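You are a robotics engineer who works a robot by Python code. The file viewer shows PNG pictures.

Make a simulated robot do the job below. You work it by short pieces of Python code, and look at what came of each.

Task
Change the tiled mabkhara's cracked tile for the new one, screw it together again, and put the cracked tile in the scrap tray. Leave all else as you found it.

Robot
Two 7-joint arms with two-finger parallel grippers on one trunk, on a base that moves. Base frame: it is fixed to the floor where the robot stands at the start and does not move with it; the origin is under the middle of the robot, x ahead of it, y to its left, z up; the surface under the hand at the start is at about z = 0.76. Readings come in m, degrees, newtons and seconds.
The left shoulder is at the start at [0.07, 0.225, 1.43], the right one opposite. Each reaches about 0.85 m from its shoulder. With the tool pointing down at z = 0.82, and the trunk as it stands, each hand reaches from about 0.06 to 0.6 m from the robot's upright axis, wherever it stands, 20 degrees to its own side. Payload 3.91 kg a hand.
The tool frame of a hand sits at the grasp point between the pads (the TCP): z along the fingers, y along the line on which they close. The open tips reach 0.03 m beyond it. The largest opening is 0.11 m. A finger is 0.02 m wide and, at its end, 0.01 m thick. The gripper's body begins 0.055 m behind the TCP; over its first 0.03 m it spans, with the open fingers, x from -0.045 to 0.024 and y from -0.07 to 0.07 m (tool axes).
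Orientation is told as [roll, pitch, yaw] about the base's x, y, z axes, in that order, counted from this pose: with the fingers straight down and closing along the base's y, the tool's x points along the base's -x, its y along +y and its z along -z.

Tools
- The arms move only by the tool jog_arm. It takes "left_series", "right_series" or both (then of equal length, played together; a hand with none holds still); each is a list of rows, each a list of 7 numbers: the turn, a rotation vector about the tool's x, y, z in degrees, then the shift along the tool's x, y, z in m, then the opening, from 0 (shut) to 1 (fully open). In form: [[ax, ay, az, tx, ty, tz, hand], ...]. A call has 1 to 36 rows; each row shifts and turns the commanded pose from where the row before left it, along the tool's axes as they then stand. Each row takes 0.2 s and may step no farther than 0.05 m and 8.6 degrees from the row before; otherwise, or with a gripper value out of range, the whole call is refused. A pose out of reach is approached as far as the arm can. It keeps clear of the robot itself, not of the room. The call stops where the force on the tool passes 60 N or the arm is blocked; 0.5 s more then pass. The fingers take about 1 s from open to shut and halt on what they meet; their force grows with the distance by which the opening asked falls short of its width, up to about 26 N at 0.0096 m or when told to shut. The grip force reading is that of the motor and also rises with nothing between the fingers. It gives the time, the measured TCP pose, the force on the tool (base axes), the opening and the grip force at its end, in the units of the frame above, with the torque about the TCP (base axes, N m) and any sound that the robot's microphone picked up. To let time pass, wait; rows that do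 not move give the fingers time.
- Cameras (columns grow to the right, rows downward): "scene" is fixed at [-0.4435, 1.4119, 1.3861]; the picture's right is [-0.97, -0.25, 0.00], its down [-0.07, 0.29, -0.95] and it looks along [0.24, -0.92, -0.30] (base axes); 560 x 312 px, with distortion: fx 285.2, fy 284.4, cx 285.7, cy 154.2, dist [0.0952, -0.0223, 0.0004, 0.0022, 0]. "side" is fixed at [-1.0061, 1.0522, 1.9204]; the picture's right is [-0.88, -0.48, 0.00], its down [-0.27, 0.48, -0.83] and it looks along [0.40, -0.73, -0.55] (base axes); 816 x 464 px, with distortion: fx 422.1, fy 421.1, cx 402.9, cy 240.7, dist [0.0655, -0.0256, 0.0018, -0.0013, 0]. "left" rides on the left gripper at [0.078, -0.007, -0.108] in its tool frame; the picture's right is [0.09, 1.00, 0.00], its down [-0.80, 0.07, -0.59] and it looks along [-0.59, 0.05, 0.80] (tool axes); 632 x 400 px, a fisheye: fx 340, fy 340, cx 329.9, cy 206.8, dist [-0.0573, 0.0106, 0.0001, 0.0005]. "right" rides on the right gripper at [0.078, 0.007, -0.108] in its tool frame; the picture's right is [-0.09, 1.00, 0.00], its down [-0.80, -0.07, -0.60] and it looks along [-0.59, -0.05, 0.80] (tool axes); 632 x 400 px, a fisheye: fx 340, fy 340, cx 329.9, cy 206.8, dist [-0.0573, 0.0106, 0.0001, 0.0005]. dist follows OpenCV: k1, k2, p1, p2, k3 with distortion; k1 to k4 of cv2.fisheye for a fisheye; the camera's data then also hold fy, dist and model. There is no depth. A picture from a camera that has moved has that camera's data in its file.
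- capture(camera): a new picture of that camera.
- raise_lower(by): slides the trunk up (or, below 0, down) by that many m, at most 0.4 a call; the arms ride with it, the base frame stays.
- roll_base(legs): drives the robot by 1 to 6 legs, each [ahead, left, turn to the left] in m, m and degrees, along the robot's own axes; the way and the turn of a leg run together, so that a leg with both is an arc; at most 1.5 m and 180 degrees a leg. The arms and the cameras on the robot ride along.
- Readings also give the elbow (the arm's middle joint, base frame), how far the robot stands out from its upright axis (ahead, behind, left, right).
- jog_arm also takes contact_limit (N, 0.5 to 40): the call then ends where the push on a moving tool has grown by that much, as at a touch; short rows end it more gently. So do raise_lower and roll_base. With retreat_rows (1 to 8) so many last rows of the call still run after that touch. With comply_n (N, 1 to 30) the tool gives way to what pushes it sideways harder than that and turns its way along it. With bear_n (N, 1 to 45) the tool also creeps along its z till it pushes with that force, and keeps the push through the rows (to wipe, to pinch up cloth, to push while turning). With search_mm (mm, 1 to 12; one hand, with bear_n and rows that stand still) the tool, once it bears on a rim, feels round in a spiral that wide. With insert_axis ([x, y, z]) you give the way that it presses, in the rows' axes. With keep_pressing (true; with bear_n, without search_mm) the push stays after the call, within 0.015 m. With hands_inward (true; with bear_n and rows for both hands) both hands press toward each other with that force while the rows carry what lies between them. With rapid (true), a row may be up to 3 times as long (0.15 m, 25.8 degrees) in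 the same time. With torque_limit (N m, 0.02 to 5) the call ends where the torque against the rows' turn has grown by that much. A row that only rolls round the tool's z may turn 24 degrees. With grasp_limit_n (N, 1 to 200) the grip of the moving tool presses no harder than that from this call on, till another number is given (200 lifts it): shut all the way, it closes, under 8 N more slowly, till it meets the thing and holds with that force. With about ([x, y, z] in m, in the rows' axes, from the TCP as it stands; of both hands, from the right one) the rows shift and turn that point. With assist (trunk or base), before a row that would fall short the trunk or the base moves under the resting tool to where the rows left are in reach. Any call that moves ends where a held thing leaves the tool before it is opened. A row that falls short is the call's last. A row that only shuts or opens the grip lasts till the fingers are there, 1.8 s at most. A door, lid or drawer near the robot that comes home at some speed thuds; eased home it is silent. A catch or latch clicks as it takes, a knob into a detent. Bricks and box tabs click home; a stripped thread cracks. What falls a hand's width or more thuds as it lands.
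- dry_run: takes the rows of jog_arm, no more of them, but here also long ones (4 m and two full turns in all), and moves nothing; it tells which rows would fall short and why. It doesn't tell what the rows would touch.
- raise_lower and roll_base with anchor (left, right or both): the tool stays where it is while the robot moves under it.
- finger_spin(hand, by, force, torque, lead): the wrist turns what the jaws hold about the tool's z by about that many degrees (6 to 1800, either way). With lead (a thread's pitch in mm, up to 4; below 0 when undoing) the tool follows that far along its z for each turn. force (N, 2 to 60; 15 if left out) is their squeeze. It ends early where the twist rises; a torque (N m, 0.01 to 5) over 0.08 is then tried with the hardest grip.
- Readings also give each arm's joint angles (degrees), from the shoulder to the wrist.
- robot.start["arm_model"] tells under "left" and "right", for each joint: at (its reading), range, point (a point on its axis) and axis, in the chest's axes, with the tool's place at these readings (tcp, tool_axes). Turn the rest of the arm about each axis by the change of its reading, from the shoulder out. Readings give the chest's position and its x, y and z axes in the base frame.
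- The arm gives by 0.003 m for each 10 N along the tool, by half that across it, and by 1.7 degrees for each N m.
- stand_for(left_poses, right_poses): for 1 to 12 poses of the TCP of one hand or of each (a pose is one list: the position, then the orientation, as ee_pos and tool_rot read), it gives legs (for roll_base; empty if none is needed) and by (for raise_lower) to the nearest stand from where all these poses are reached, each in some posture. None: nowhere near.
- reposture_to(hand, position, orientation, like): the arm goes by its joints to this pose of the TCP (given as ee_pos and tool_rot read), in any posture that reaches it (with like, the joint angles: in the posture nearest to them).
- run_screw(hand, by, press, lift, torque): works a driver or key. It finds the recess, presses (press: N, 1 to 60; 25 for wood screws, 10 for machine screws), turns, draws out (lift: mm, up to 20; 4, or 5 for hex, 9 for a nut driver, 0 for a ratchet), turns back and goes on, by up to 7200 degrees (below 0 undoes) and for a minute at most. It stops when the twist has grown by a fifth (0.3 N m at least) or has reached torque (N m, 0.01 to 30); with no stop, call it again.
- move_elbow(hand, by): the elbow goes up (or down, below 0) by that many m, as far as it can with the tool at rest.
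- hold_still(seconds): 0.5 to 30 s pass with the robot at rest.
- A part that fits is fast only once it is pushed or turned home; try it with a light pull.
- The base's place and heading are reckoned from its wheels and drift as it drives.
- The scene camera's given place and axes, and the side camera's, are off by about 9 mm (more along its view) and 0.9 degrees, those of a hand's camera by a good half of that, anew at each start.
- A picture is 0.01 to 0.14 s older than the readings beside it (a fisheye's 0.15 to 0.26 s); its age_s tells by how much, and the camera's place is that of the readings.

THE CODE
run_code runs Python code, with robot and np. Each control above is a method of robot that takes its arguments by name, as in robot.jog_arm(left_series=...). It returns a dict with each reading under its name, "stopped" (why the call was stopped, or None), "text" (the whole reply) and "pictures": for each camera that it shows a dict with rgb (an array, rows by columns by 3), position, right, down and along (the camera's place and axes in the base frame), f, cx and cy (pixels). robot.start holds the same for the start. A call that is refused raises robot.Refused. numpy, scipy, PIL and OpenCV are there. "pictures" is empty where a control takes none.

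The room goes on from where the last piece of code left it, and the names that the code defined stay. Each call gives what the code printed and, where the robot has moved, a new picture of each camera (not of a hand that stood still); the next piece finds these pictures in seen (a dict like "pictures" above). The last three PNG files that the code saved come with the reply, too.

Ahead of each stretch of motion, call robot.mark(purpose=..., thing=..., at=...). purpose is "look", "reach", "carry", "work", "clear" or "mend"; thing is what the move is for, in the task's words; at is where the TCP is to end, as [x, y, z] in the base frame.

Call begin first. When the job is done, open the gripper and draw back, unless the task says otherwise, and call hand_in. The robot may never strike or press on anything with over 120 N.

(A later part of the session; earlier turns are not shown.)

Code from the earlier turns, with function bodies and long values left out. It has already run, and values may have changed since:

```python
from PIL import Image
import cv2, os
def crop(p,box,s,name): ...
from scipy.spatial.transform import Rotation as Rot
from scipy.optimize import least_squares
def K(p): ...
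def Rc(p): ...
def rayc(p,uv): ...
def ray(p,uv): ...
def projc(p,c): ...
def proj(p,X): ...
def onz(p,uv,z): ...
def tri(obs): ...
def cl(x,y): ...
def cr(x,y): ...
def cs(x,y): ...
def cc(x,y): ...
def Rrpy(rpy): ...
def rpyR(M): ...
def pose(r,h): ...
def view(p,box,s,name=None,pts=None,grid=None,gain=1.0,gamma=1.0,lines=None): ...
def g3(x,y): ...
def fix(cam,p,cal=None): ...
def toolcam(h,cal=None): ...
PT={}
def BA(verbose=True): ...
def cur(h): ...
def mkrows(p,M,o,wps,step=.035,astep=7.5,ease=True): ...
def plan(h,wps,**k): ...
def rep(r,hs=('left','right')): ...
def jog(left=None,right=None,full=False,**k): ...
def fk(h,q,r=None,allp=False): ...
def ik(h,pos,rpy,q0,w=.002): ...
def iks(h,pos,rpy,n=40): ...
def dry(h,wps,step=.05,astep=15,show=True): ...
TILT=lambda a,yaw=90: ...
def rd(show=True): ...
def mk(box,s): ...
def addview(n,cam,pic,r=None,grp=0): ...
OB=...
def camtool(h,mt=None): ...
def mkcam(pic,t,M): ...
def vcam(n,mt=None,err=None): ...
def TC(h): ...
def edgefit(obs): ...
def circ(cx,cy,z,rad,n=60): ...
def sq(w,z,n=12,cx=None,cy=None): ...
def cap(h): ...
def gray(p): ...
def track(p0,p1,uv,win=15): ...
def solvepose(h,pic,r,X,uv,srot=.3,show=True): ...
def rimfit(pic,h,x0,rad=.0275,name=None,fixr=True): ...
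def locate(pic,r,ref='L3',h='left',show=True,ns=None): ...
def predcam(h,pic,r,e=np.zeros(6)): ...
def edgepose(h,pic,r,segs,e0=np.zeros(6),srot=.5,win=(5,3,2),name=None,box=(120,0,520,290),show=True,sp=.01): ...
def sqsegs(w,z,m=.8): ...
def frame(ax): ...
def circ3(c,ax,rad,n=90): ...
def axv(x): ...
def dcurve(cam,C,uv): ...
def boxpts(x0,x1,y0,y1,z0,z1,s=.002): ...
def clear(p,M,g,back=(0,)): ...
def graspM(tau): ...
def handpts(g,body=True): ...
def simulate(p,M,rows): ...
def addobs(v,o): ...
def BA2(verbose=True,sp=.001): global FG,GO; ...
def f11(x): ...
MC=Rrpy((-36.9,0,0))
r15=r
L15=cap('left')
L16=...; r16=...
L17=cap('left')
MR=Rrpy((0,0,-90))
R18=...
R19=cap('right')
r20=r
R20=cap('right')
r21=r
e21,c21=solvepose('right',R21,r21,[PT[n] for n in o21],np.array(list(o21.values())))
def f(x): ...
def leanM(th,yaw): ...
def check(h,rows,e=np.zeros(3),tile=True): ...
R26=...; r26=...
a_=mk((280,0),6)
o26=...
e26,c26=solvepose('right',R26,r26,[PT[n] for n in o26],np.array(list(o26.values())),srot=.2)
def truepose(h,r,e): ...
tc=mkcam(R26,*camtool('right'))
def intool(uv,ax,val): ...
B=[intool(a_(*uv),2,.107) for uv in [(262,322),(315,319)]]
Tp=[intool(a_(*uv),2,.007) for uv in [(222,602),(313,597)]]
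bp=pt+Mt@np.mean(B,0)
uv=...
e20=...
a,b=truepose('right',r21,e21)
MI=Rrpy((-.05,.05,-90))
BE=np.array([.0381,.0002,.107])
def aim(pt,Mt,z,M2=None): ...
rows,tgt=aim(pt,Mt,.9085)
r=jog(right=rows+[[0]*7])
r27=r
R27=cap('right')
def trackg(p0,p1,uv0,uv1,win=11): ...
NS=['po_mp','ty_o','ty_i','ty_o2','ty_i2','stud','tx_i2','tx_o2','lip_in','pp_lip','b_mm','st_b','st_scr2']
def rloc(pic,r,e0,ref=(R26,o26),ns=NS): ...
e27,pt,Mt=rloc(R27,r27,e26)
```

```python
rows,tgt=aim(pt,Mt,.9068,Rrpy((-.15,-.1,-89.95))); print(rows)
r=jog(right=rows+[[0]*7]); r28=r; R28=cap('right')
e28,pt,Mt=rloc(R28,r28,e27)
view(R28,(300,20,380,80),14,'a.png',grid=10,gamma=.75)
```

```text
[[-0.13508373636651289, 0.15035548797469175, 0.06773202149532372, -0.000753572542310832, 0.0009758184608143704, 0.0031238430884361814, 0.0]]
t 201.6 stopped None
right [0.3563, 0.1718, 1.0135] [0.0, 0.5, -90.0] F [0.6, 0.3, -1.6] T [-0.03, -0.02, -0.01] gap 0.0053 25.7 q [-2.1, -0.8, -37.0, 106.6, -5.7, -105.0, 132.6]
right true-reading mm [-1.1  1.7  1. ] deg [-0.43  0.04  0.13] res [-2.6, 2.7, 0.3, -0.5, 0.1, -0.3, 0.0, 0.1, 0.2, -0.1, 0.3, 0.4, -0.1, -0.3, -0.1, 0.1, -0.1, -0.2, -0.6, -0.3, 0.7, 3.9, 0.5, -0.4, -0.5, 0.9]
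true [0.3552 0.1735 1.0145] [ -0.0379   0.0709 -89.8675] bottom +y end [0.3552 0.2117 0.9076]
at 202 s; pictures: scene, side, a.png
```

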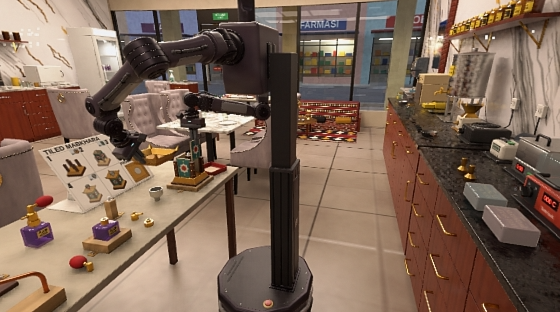

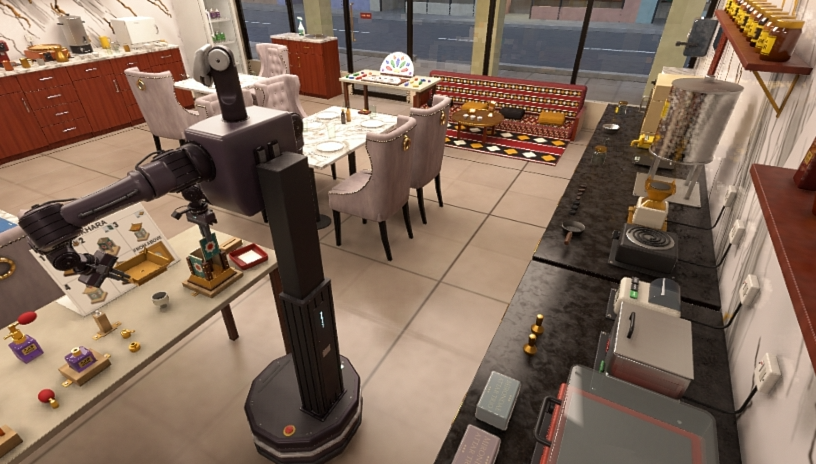

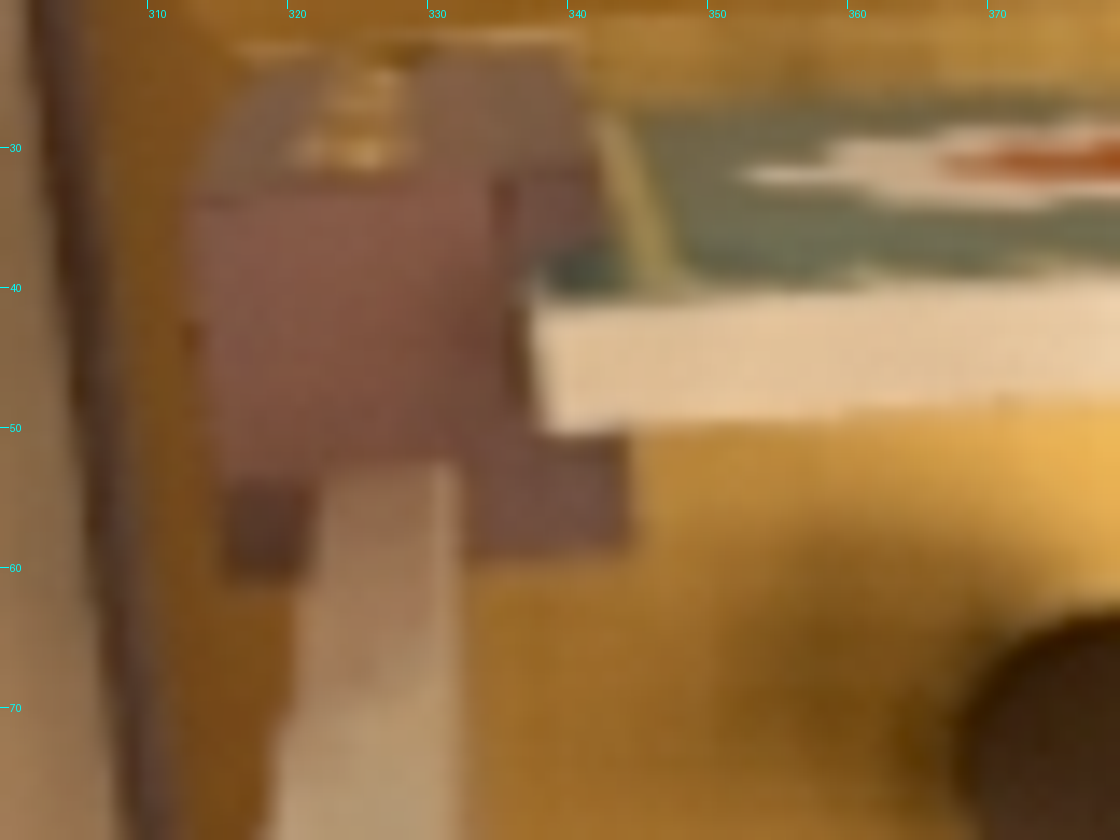

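```python
robot.mark(purpose='carry',thing="new tile",at=[.3547,.1722,.925])
r=jog(right=[[0,0,0,-.0012,-.0003,0,0],[0,0,0,0,0,.001,0]]+[[0,0,0,0,0,.002,0]]*6,contact_limit=3); r29=r; R29=cap('right')
e29,pt,Mt=rloc(R29,r29,e28)
view(R29,(300,20,380,80),14,'a.png',grid=10,gamma=.75)
```

```text
t 203.5 stopped None
right [0.3549, 0.1705, 1.0008] [0.0, 0.5, -90.0] F [0.3, -0.2, -0.5] T [0.0, -0.01, 0.06] gap 0.0053 25.9 q [-2.5, -0.2, -37.2, 105.3, -5.5, -103.0, 132.5]
right true-reading mm [0.1 0.9 1.4] deg [-0.47  0.02  0.27] res [-0.9, 1.1, 0.1, -0.8, 0.2, -0.6, 0.1, 0.4, 0.2, -0.0, 0.1, 0.2, -0.2, -0.5, 0.4, -0.1, -0.1, 0.1, -0.9, -0.1, 0.6, 6.4, 0.3, -0.2, -0.2, 0.3]
true [0.355  0.1714 1.0022] [ -0.0163   0.0289 -89.7285] bottom +y end [0.355  0.2095 0.8952]
at 204 s; pictures: scene, right, side, a.png
```

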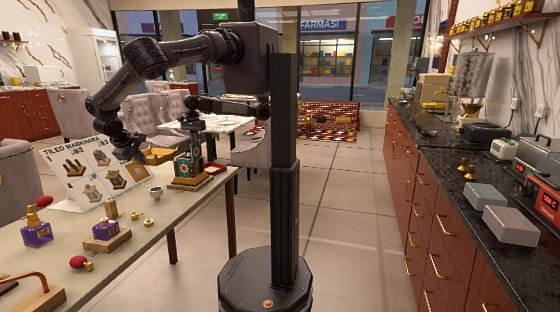

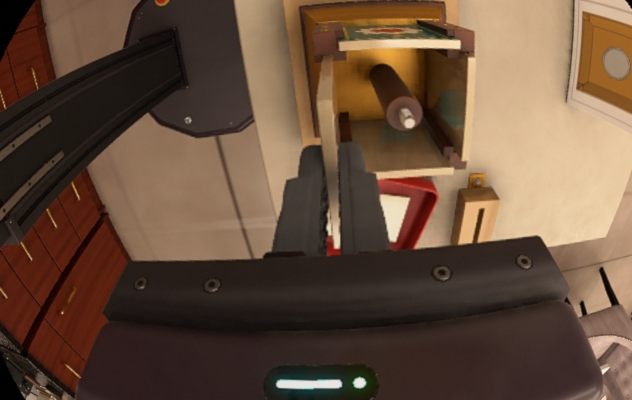

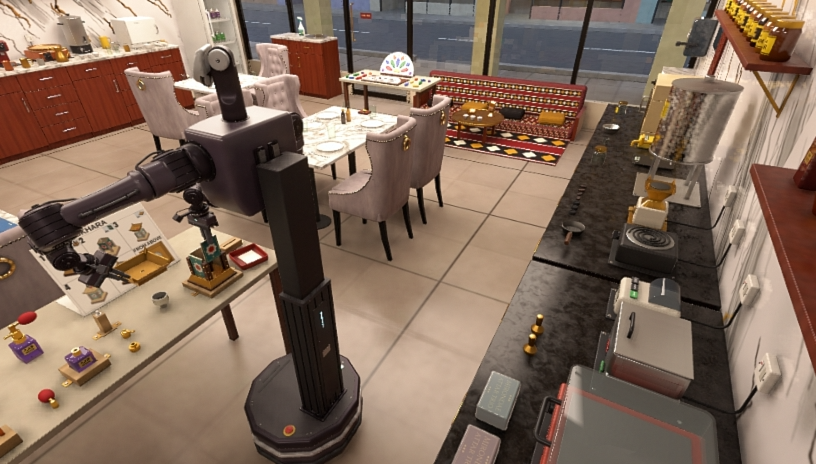

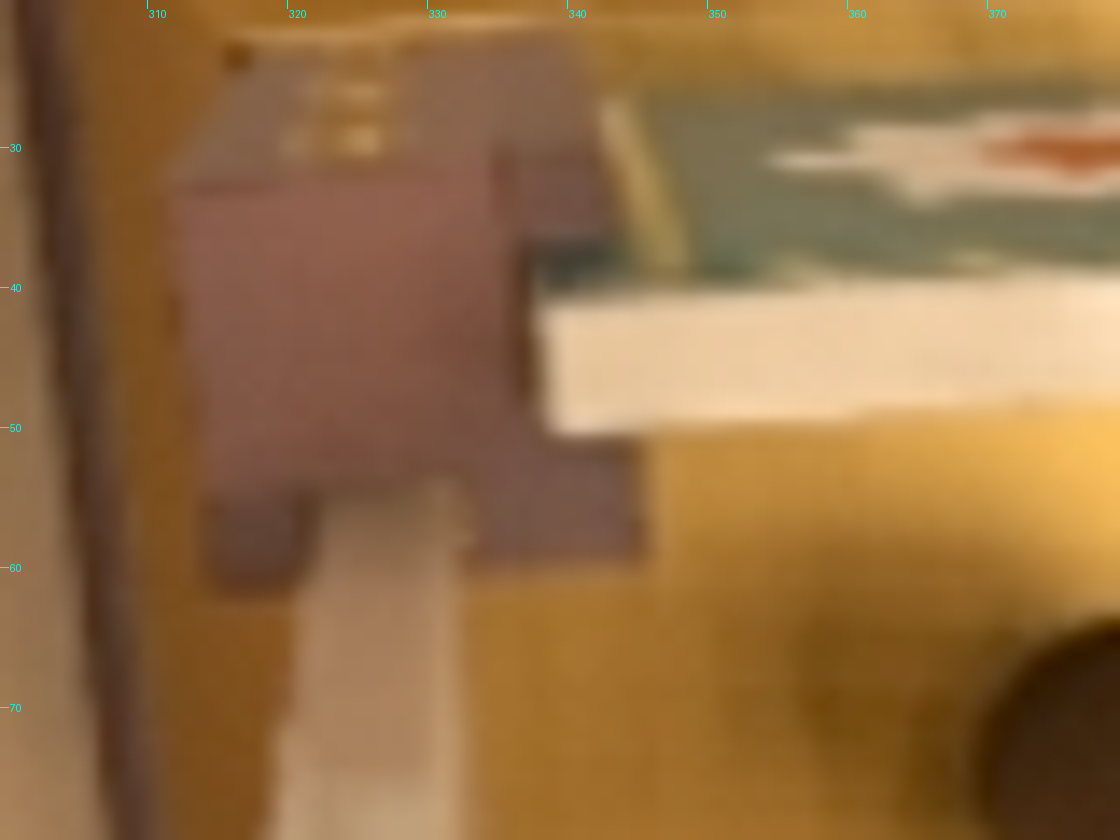

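```python
r=jog(right=[[0,0,0,0,0,.0355,0]]*2+[[0,0,0,0,0,.002,0]]*6,contact_limit=5); r30=r; R30=cap('right')
im=Image.new('RGB',(1300,1100))
for i,pc in enumerate((R20,R30)): im.paste(view(pc,(285,0,545,260),4,grid=20,gamma=.8).crop((0,0,640,1040)),(i*650,0))
im.save('a.png')
```

```text
t 207.8 stopped stopped in row 6 (right hand): the force on the tool changed by as much as was asked; the commanded pose now lies on the row's line, as far along as the tool got
right [0.3567, 0.1725, 0.9256] [0.0, 0.4, -90.0] F [-0.5, -0.6, -1.3] T [-0.02, 0.01, 0.02] gap 0.0053 26.3 q [-2.4, 1.3, -38.2, 94.0, -3.9, -90.9, 132.1]
at 208 s; pictures: scene, right, side, a.png
```

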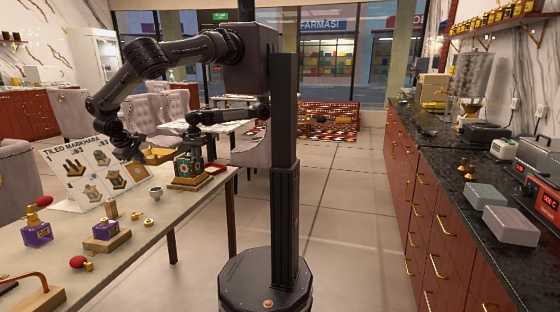

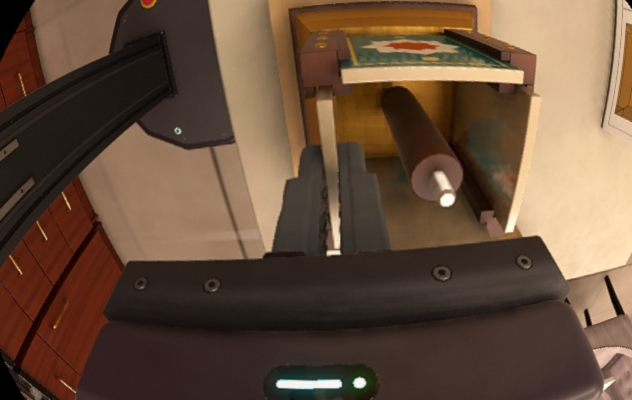

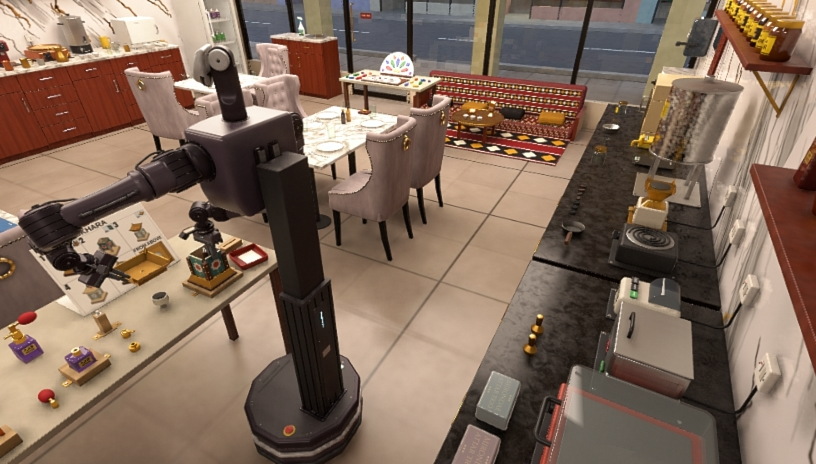

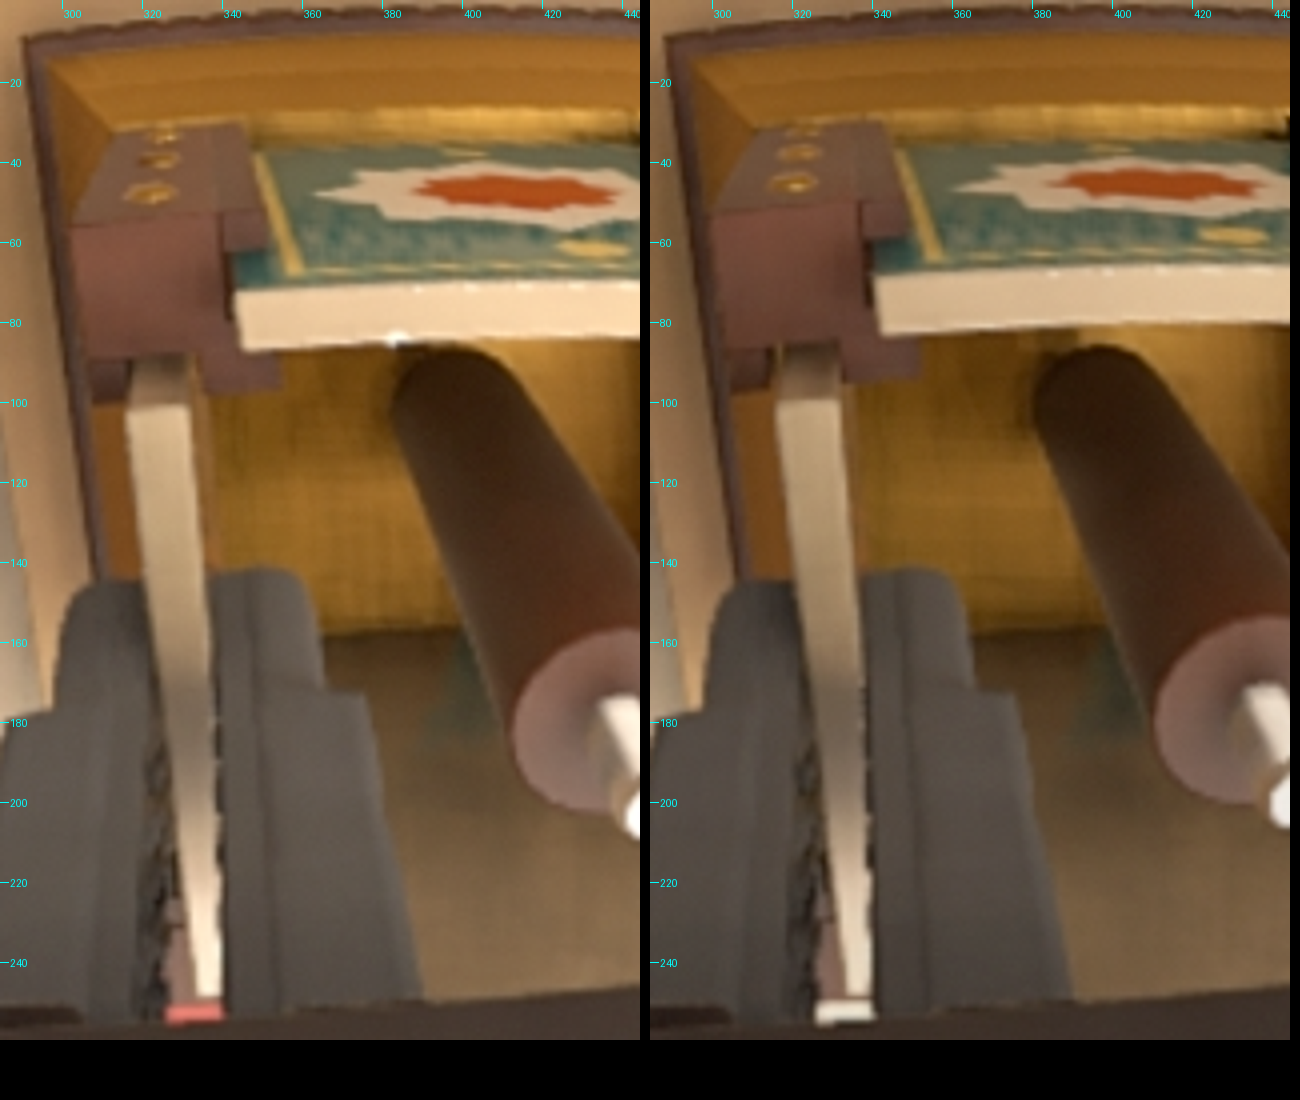

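```python
robot.mark(purpose='clear',thing="new tile",at=[.355,.172,.98])
r=jog(right=[[0,0,0,0,0,0,.18],[0,0,0,0,0,-.012,.2],[0,0,0,0,0,-.022,.24],[0,0,0,0,0,-.02,.3]]); r31=r; R31=cap('right')
view(R31,(260,0,520,230),5,'a.png',grid=20,gamma=.8)
view(cap('side'),(170,195,265,300),10,'c.png',gamma=.8)
o18={n:OB[n]['R18'] for n in OB if 'R18' in OB[n]}
ns=['rc_mp','rc_pp','ty_o','ty_i','ty_o2','ty_i2','stud','tx_i2','tx_o2','lip_in','pp_lip','st_b','st_scr2','m_lip_out']
e31,pt,Mt=rloc(R31,r31,e29,ref=(R18,o18),ns=ns)
c=predcam('right',R31,r31,e31); ns2=['ct_po','ct_pi','ct_mo','ct_mi']; g=proj(c,[PT[n] for n in ns2]); print(trackg(R18,R31,[o18[n] for n in ns2],g)-g)
```

```text
t 209.2 stopped None
right [0.3533, 0.1705, 0.9804] [-0.2, 0.7, -90.0] F [-0.2, 0.4, 0.1] T [0.02, 0.01, 0.03] gap 0.033 0.0 q [-2.8, 0.7, -37.7, 102.7, -3.2, -99.6, 130.9]
right true-reading mm [ 0.8  0.1 -7.5] deg [-0.03 -0.12 -0.08] res [0.1, -0.0, -0.1, -0.5, 0.7, 0.3, -0.1, 0.3, -0.1, -0.1, 0.0, -0.0, -0.0, 0.2, -0.3, 0.3, 0.4, -0.0, 0.1, -0.3, -0.3, -0.5, -0.0, 0.1, 0.3, 0.7, -0.2, -0.3]
true [0.3541 0.1706 0.9729] [ -0.078    0.6725 -90.08  ] bottom +y end [0.3542 0.21   0.8664]
[[ 0.254  -0.1749]
 [ 0.0675 -0.296 ]
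 [ 0.3074 -0.823 ]
 [ 0.2553 -0.8261]]
at 209 s; pictures: scene, right, side, a.png, c.png
```

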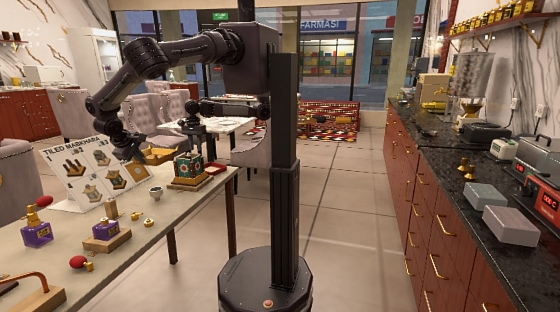

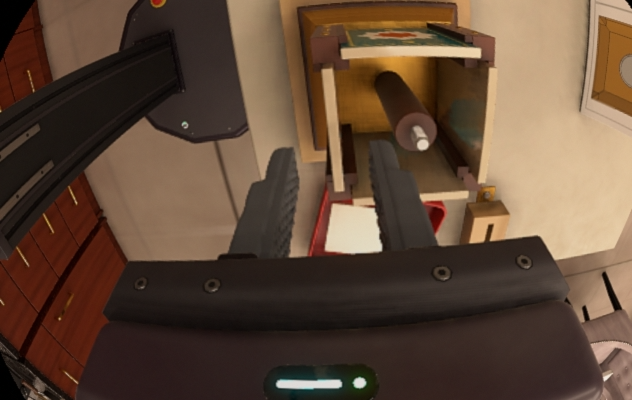

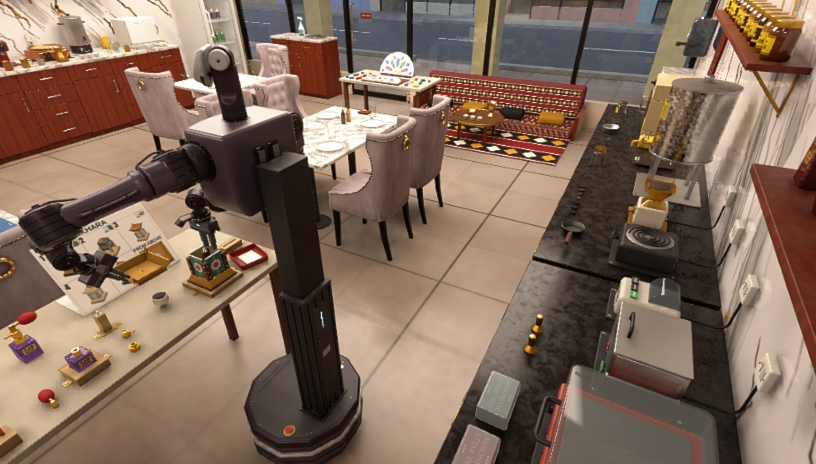

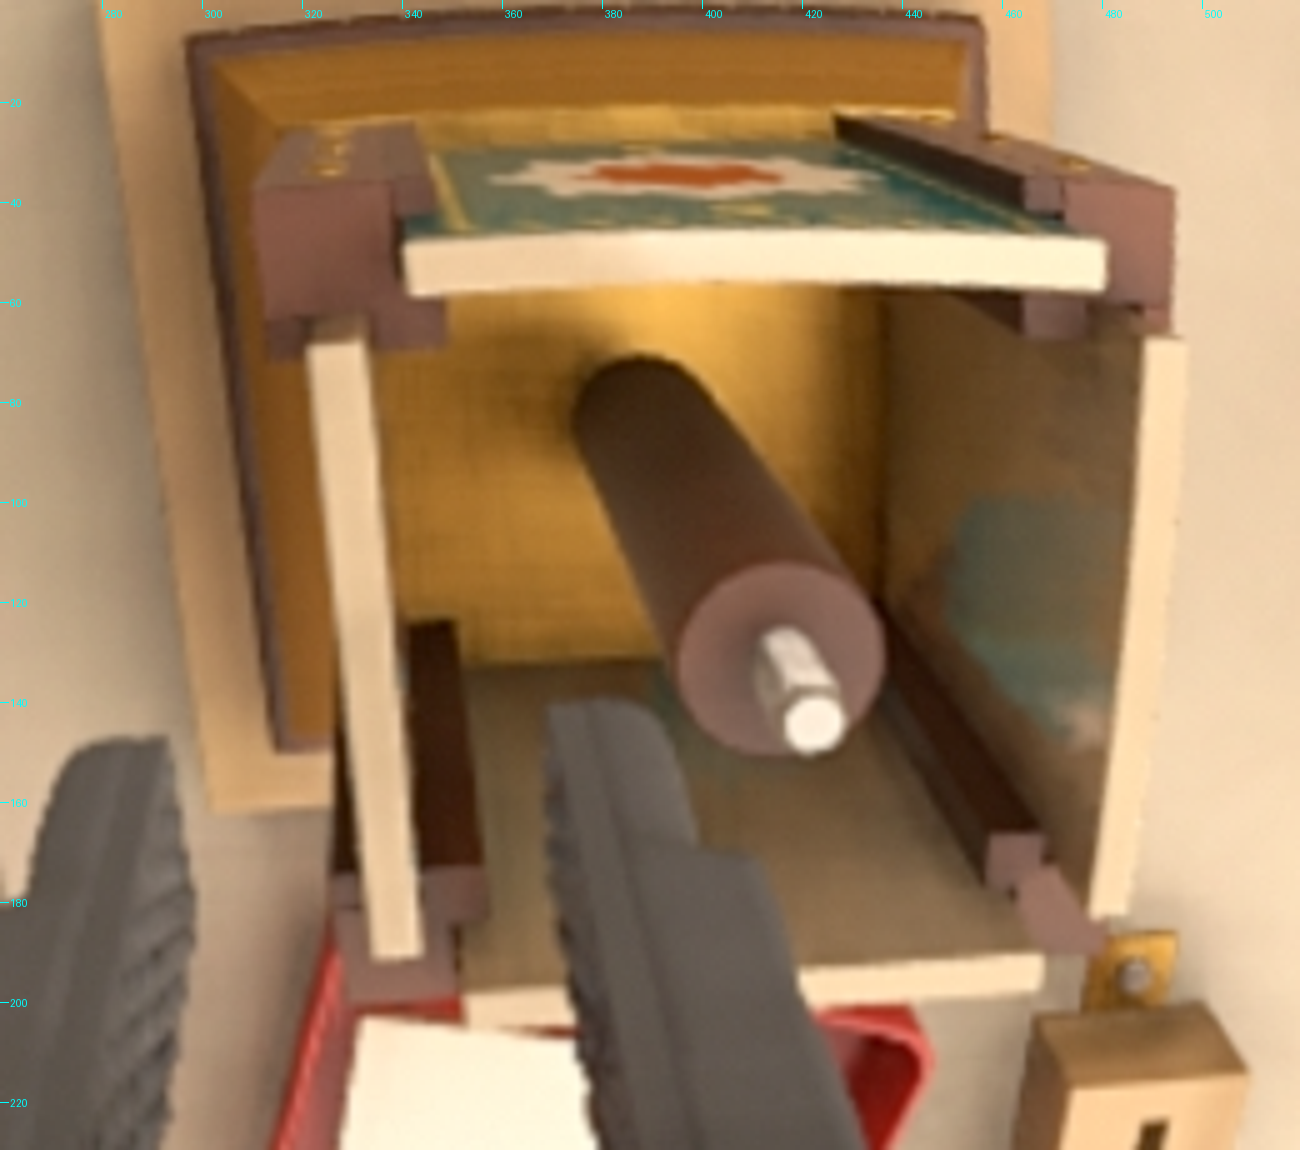

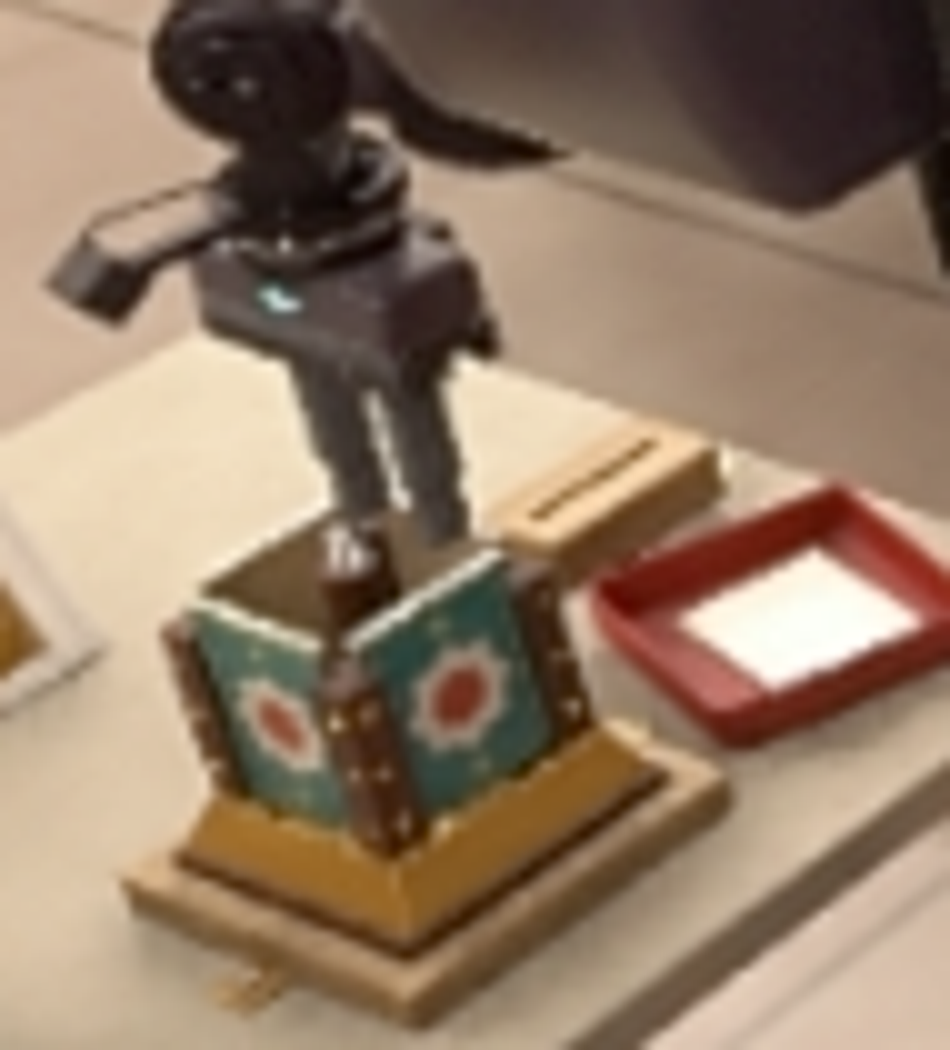

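```python
p,M=cur('right')
rr=plan('right',[(p+[0,-.02,.015],MR,.35,1),((.44,-.09,1.025),MR,.9,7),((.45,-.12,1.03),MR,1.,2)])
lr=plan('left',[((.398,.485,1.012),MC,0,2),((.399,.46,1.011),MC,0,1),((.40,.27,1.003),MC,0,7),((.40,.247,.997),MC,0,2),((.40,.2443,.984),MC,0,2)])+[[0]*7]*2
n=len(lr); t=robot.dry_run(left_series=lr,right_series=rr+[[0]*6+[1.]]*(n-len(rr)))['text']; print(t)
if t.startswith('every'):
    robot.mark(purpose='carry',thing="mabkhara's top",at=[.40,.2443,.95])
    r=jog(lr,rr); r32=r; L32=cap('left')
    view(L32,(120,0,520,300),3,'a.png',grid=20,gamma=.8)
```

```text
every row is in reach
t 213.1 stopped None
left [0.402, 0.2439, 0.9816] [-36.9, 0.1, 0.1] F [-0.5, 0.1, -3.3] T [0.19, -0.03, 0.05] gap 0.0021 26.2 q [54.0, 51.5, -89.4, 101.6, -40.8, 1.3, 128.4]
right [0.4537, -0.1197, 1.0292] [0.0, 0.1, -89.9] F [-0.3, 0.1, 0.3] T [0.0, -0.02, 0.03] gap 0.1099 0.0 q [3.2, -2.2, 11.7, 104.9, -9.0, -107.7, 86.9]
at 213 s; pictures: scene, right, left, side, a.png
```

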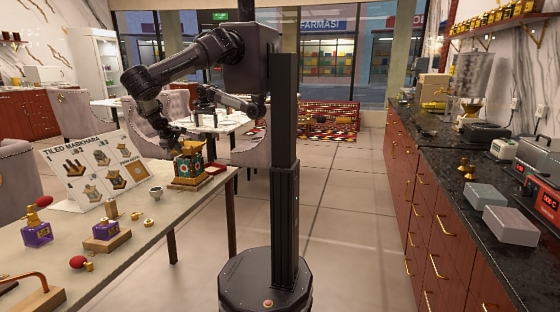

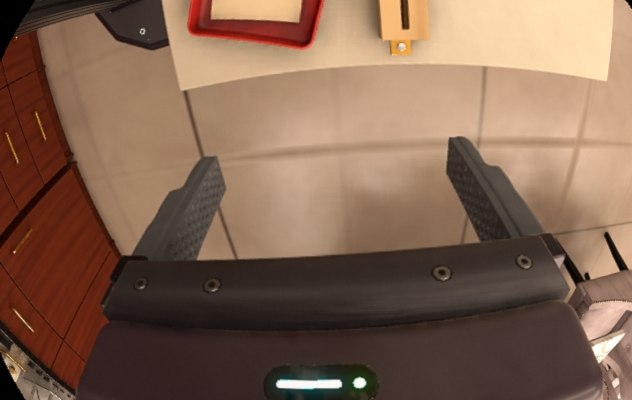

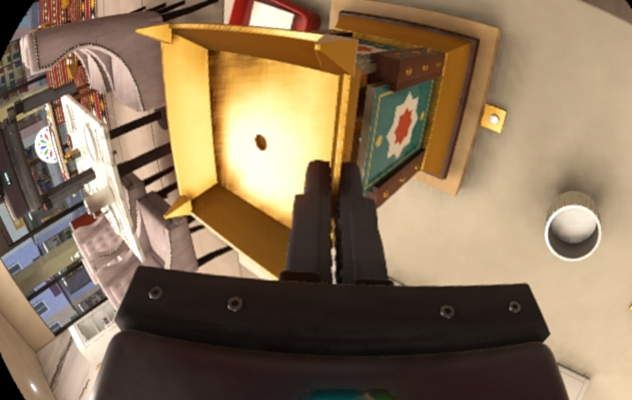

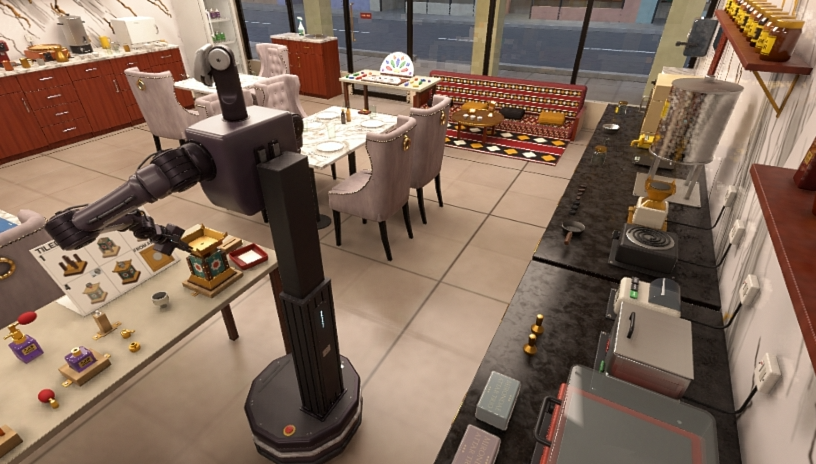

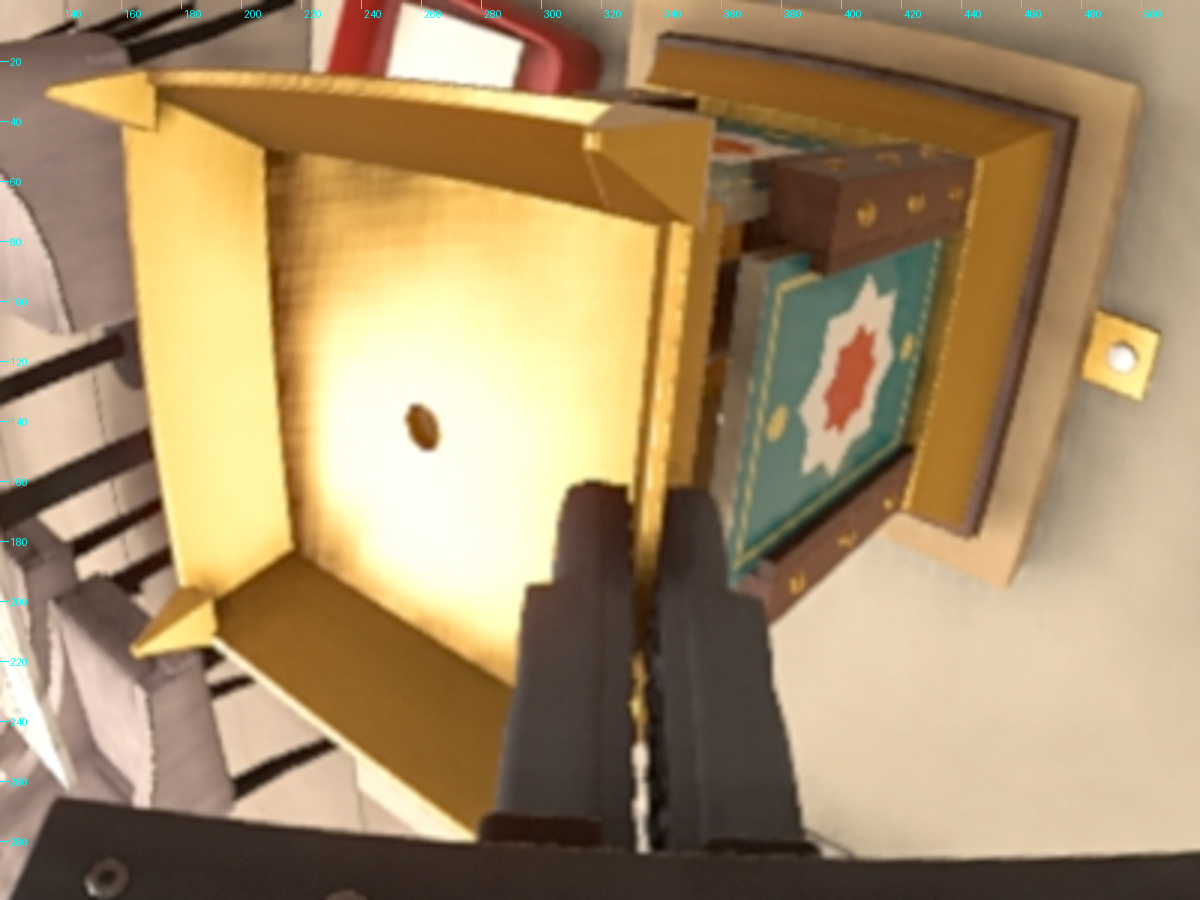

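```python
o17={n:OB[n]['L17'] for n in OB if 'L17' in OB[n]}
NL=['b_mp','b_pp','scr_p','tab_mp','tab_pp','rc_mp','rc_pp','rc_mm','po_mp','nail1']
def lloc(pic,r,e0,ref=None,ns=NL):
    ref=ref or (L17,o17); e=e0
    for it in range(2):
        g=proj(predcam('left',pic,r,e),[PT[n] for n in ns]); uv=trackg(ref[0],pic,[ref[1][n] for n in ns],g)
        e,c=solvepose('left',pic,r,[PT[n] for n in ns],uv,srot=.2,show=it==1)
    a,b=truepose('left',r,e); print('true',a,rpyR(b)); return e,a,b
e16,p16,M16=lloc(L16,r16,np.zeros(6))
e15,p15,M15=lloc(L15,r15,np.zeros(6))
e32,pt,Mt=lloc(L32,r32,np.zeros(6))
# crown pose in tool from its corners
b_=mk((120,0),3); tcL=mkcam(L32,*camtool('left'))
oc={'sp_mm':b_(47,93),'sp_pm':b_(132,653),'sp_mp':b_(592,141),'fl_mm':b_(266,150),'fl_pm':b_(293,548),'fl_mp':b_(657,226)}
cen=np.mean([PT[n] for n in('fl_mm','fl_pm','fl_mp','fl_pp')],0); print('crown centre',cen,'stud',PT['stud'])
Xc=np.array([PT[n] for n in oc]+[cen])-cen; uvc=np.array(list(oc.values())+[b_(423,427)])
def fc(x): return (proj(tcL,x[:3]+Xc@(Rot.from_rotvec(x[3:]).as_matrix()@M16.T).T)-uvc).ravel()
o=least_squares(fc,np.r_[M16.T@(cen-p16),0,0,0],x_scale=.001); HT=o.x[:3]; RCT=Rot.from_rotvec(o.x[3:]).as_matrix()@M16.T; print(HT,np.degrees(o.x[3:]),o.fun.round(1))
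def crown(p,M): print('hole',p+M@HT,'crown tilt',np.degrees(Rot.from_matrix(M@RCT).as_rotvec()).round(2))
crown(p16,M16); crown(pt,Mt)
```

```text
left true-reading mm [ 0.2 -0.9  1.3] deg [ 0.08  0.22 -0.13] res [0.2, -0.3, -0.2, 0.5, 0.5, 0.0, -0.2, -0.1, 0.1, -0.5, -0.5, -0.1, -0.4, -0.0, 1.2, -0.2, -0.6, 0.4, 0.9, 0.0]
true [0.3997 0.2435 0.9513] [-36.8184  -0.2824  -0.0304]
left true-reading mm [-0.3  1.2  3.2] deg [ 0.03  0.03 -0.09] res [0.2, -0.3, -0.8, 1.2, 0.4, -0.2, -0.3, 0.0, 0.3, -0.5, -0.5, -0.0, -0.3, 0.1, 1.0, -0.1, -0.4, 0.2, 1.3, 0.0]
true [0.3993 0.2455 0.9537] [-36.8721   0.0306   0.0089]
left true-reading mm [-1.7 -1.1  1.2] deg [-0.01 -0.01 -0.17] res [0.2, -0.6, -0.2, 0.1, 0.6, -0.2, -0.5, 0.3, 0.2, -0.1, -0.7, -0.2, -0.6, 0.4, 0.9, -0.1, 1.1, 1.0, -0.4, -0.4]
true [0.4003 0.2428 0.9828] [-36.9135   0.088   -0.0722]
crown centre [0.3999 0.1724 0.9233] stud [0.3992 0.173  0.9361]
[-0.0009 -0.0415  0.0659] [-0.5338  0.0102  0.3333] [-0.2 -0.   0.6 -0.3  0.1 -0.1  0.2 -0.2 -0.3  0.3 -0.2  0.2 -0.3  0.1]
hole [0.4007 0.1708 0.9235] crown tilt [ 0.53 -0.19 -0.27]
hole [0.4011 0.17   0.9551] crown tilt [ 0.44  0.18 -0.31]
at 213 s; pictures: none, as the robot has not moved
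```

```python
im=Image.new('RGB',(1500,500))
for i,pc in enumerate((L15,L16,L32)): im.paste(view(pc,(236,125,276,165),12,grid=10,gamma=2.0),(i*500,0))
im.save('a.png')
def inCrown(uv,h):
    o_,d_=ray(tcL,uv); o2=RCT.T@(o_-HT); d2=RCT.T@d_; return o2+d2*(h-o2[2])/d2[2]
print(inCrown(b_(378,450),.0125),inCrown(b_(423,427),0))
```

```text
[-0.0002  0.0013  0.0125] [-0.0002  0.0003  0.    ]
at 213 s; pictures: a.png
```

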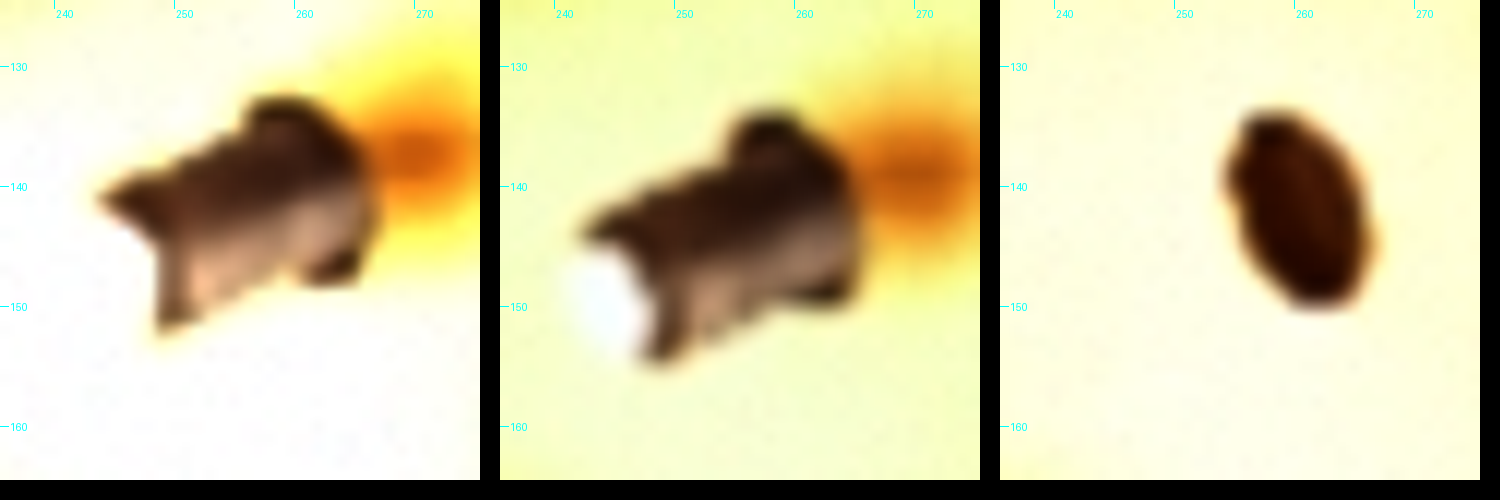

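```python
HG=np.array([.4011,.1716]); MCT=Rot.from_rotvec(np.radians([.05,0,-.1])).as_matrix()@RCT.T
def aimc(pt,Mt,z,n=1): 
    return mkrows(pt,Mt,0,[(np.r_[HG,z]-MCT@HT,MCT,0,n)])[0]
rows=aimc(pt,Mt,.9435,2); print(rows)
r=jog(rows+[[0]*7]*2); r33=r; L33=cap('left')
e33,pt,Mt=lloc(L33,r33,e32); crown(pt,Mt)
view(L33,(220,0,520,220),4,'a.png',grid=20,gamma=1)
```

```text
[[0.19478176377310633, -0.13534807676669894, -0.03161549525873906, 0.00014901435590281885, 0.004314705691328969, 0.004298840053546471, 0.0], [0.1947817637731089, -0.13534807676669902, -0.03161549525873908, 0.0001567667259751406, 0.004329378751585672, 0.004283785721295354, 0.0]]
t 214.1 stopped None
left [0.4004, 0.2468, 0.9698] [-37.2, -0.1, 0.2] F [-1.0, -0.3, -2.0] T [0.19, -0.02, 0.0] gap 0.0021 26.2 q [54.0, 51.0, -91.5, 99.9, -38.3, 2.1, 127.3]
left true-reading mm [ 0.8 -1.9  0.9] deg [ 0.18 -0.05 -0.2 ] res [0.5, -0.4, -0.2, 0.3, 0.2, -0.5, -0.4, 0.2, 0.5, -0.1, -0.5, 0.3, -0.6, -0.1, 1.1, -0.1, -0.4, -0.2, 0.4, 0.4]
true [0.4012 0.2449 0.9707] [-37.0173  -0.154    0.0032]
hole [0.4022 0.1721 0.9431] crown tilt [ 0.34 -0.06 -0.24]
at 214 s; pictures: scene, left, side, a.png
```

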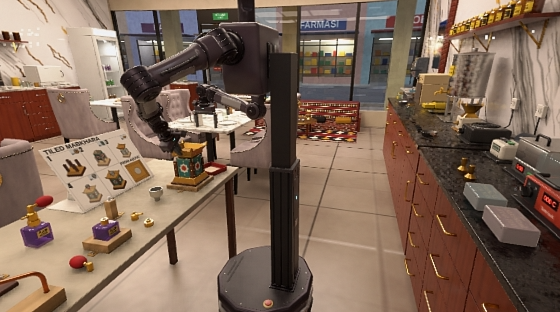

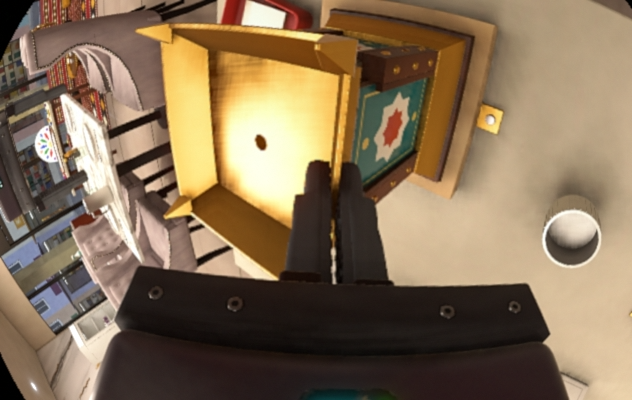

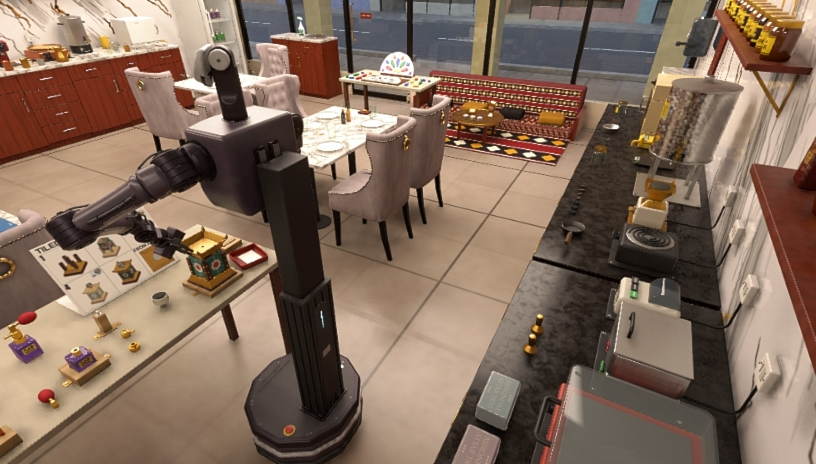

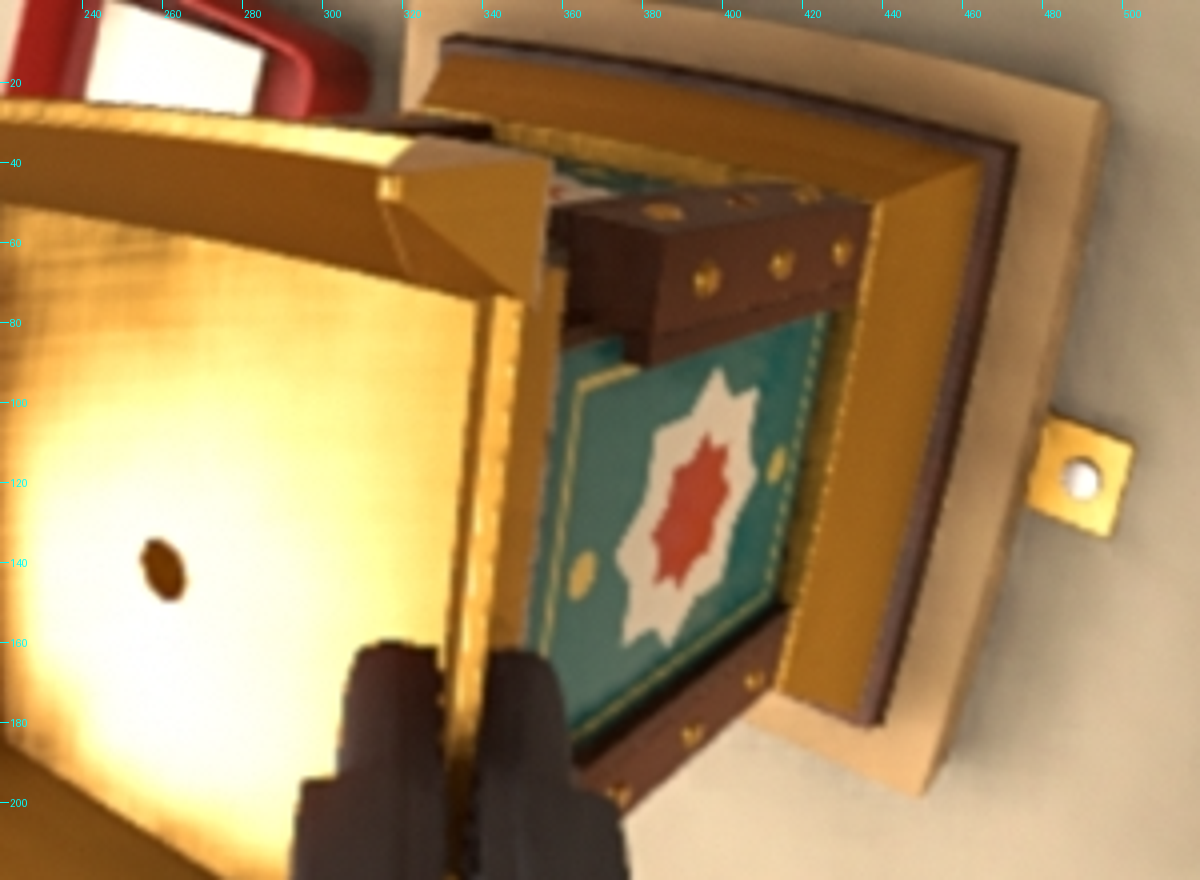

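```python
u=Mt.T@np.array([0,0,-1.]); c0=Mt.T@np.array([-.0013,-.0002,0])
r=jog([[0,0,0,*c0,0]]+[[0,0,0,*(u*.002),0]]*12,contact_limit=3); r34=r
robot.hold_still(seconds=.5); L34=cap('left')
e34,pt,Mt=lloc(L34,r34,e33); crown(pt,Mt)
view(L34,(220,0,520,220),4,'a.png',grid=20,gamma=1)
```

```text
t 217.5 stopped stopped in row 13 (left hand): the force on the tool changed by as much as was asked; the commanded pose now lies on the row's line, as far along as the tool got
left [0.3998, 0.2453, 0.9486] [-37.6, -0.1, 0.1] F [0.4, -0.7, 0.6] T [-0.03, 0.0, -0.01] gap 0.0021 25.5 q [51.8, 49.5, -91.9, 96.9, -36.3, 2.6, 125.1]
left true-reading mm [-0.6 -1.1  1.7] deg [ 0.21 -0.   -0.07] res [0.3, -0.2, -0.2, 0.4, 0.3, -0.2, -0.3, 0.1, 0.4, -0.3, -0.5, 0.1, -0.5, 0.1, 1.1, -0.0, -1.2, 0.5, 1.4, -0.4]
true [0.3992 0.2442 0.9503] [-37.3904  -0.1018   0.0298]
hole [0.4002 0.1712 0.9232] crown tilt [-0.04 -0.01 -0.21]
at 218 s; pictures: scene, left, side, a.png
```

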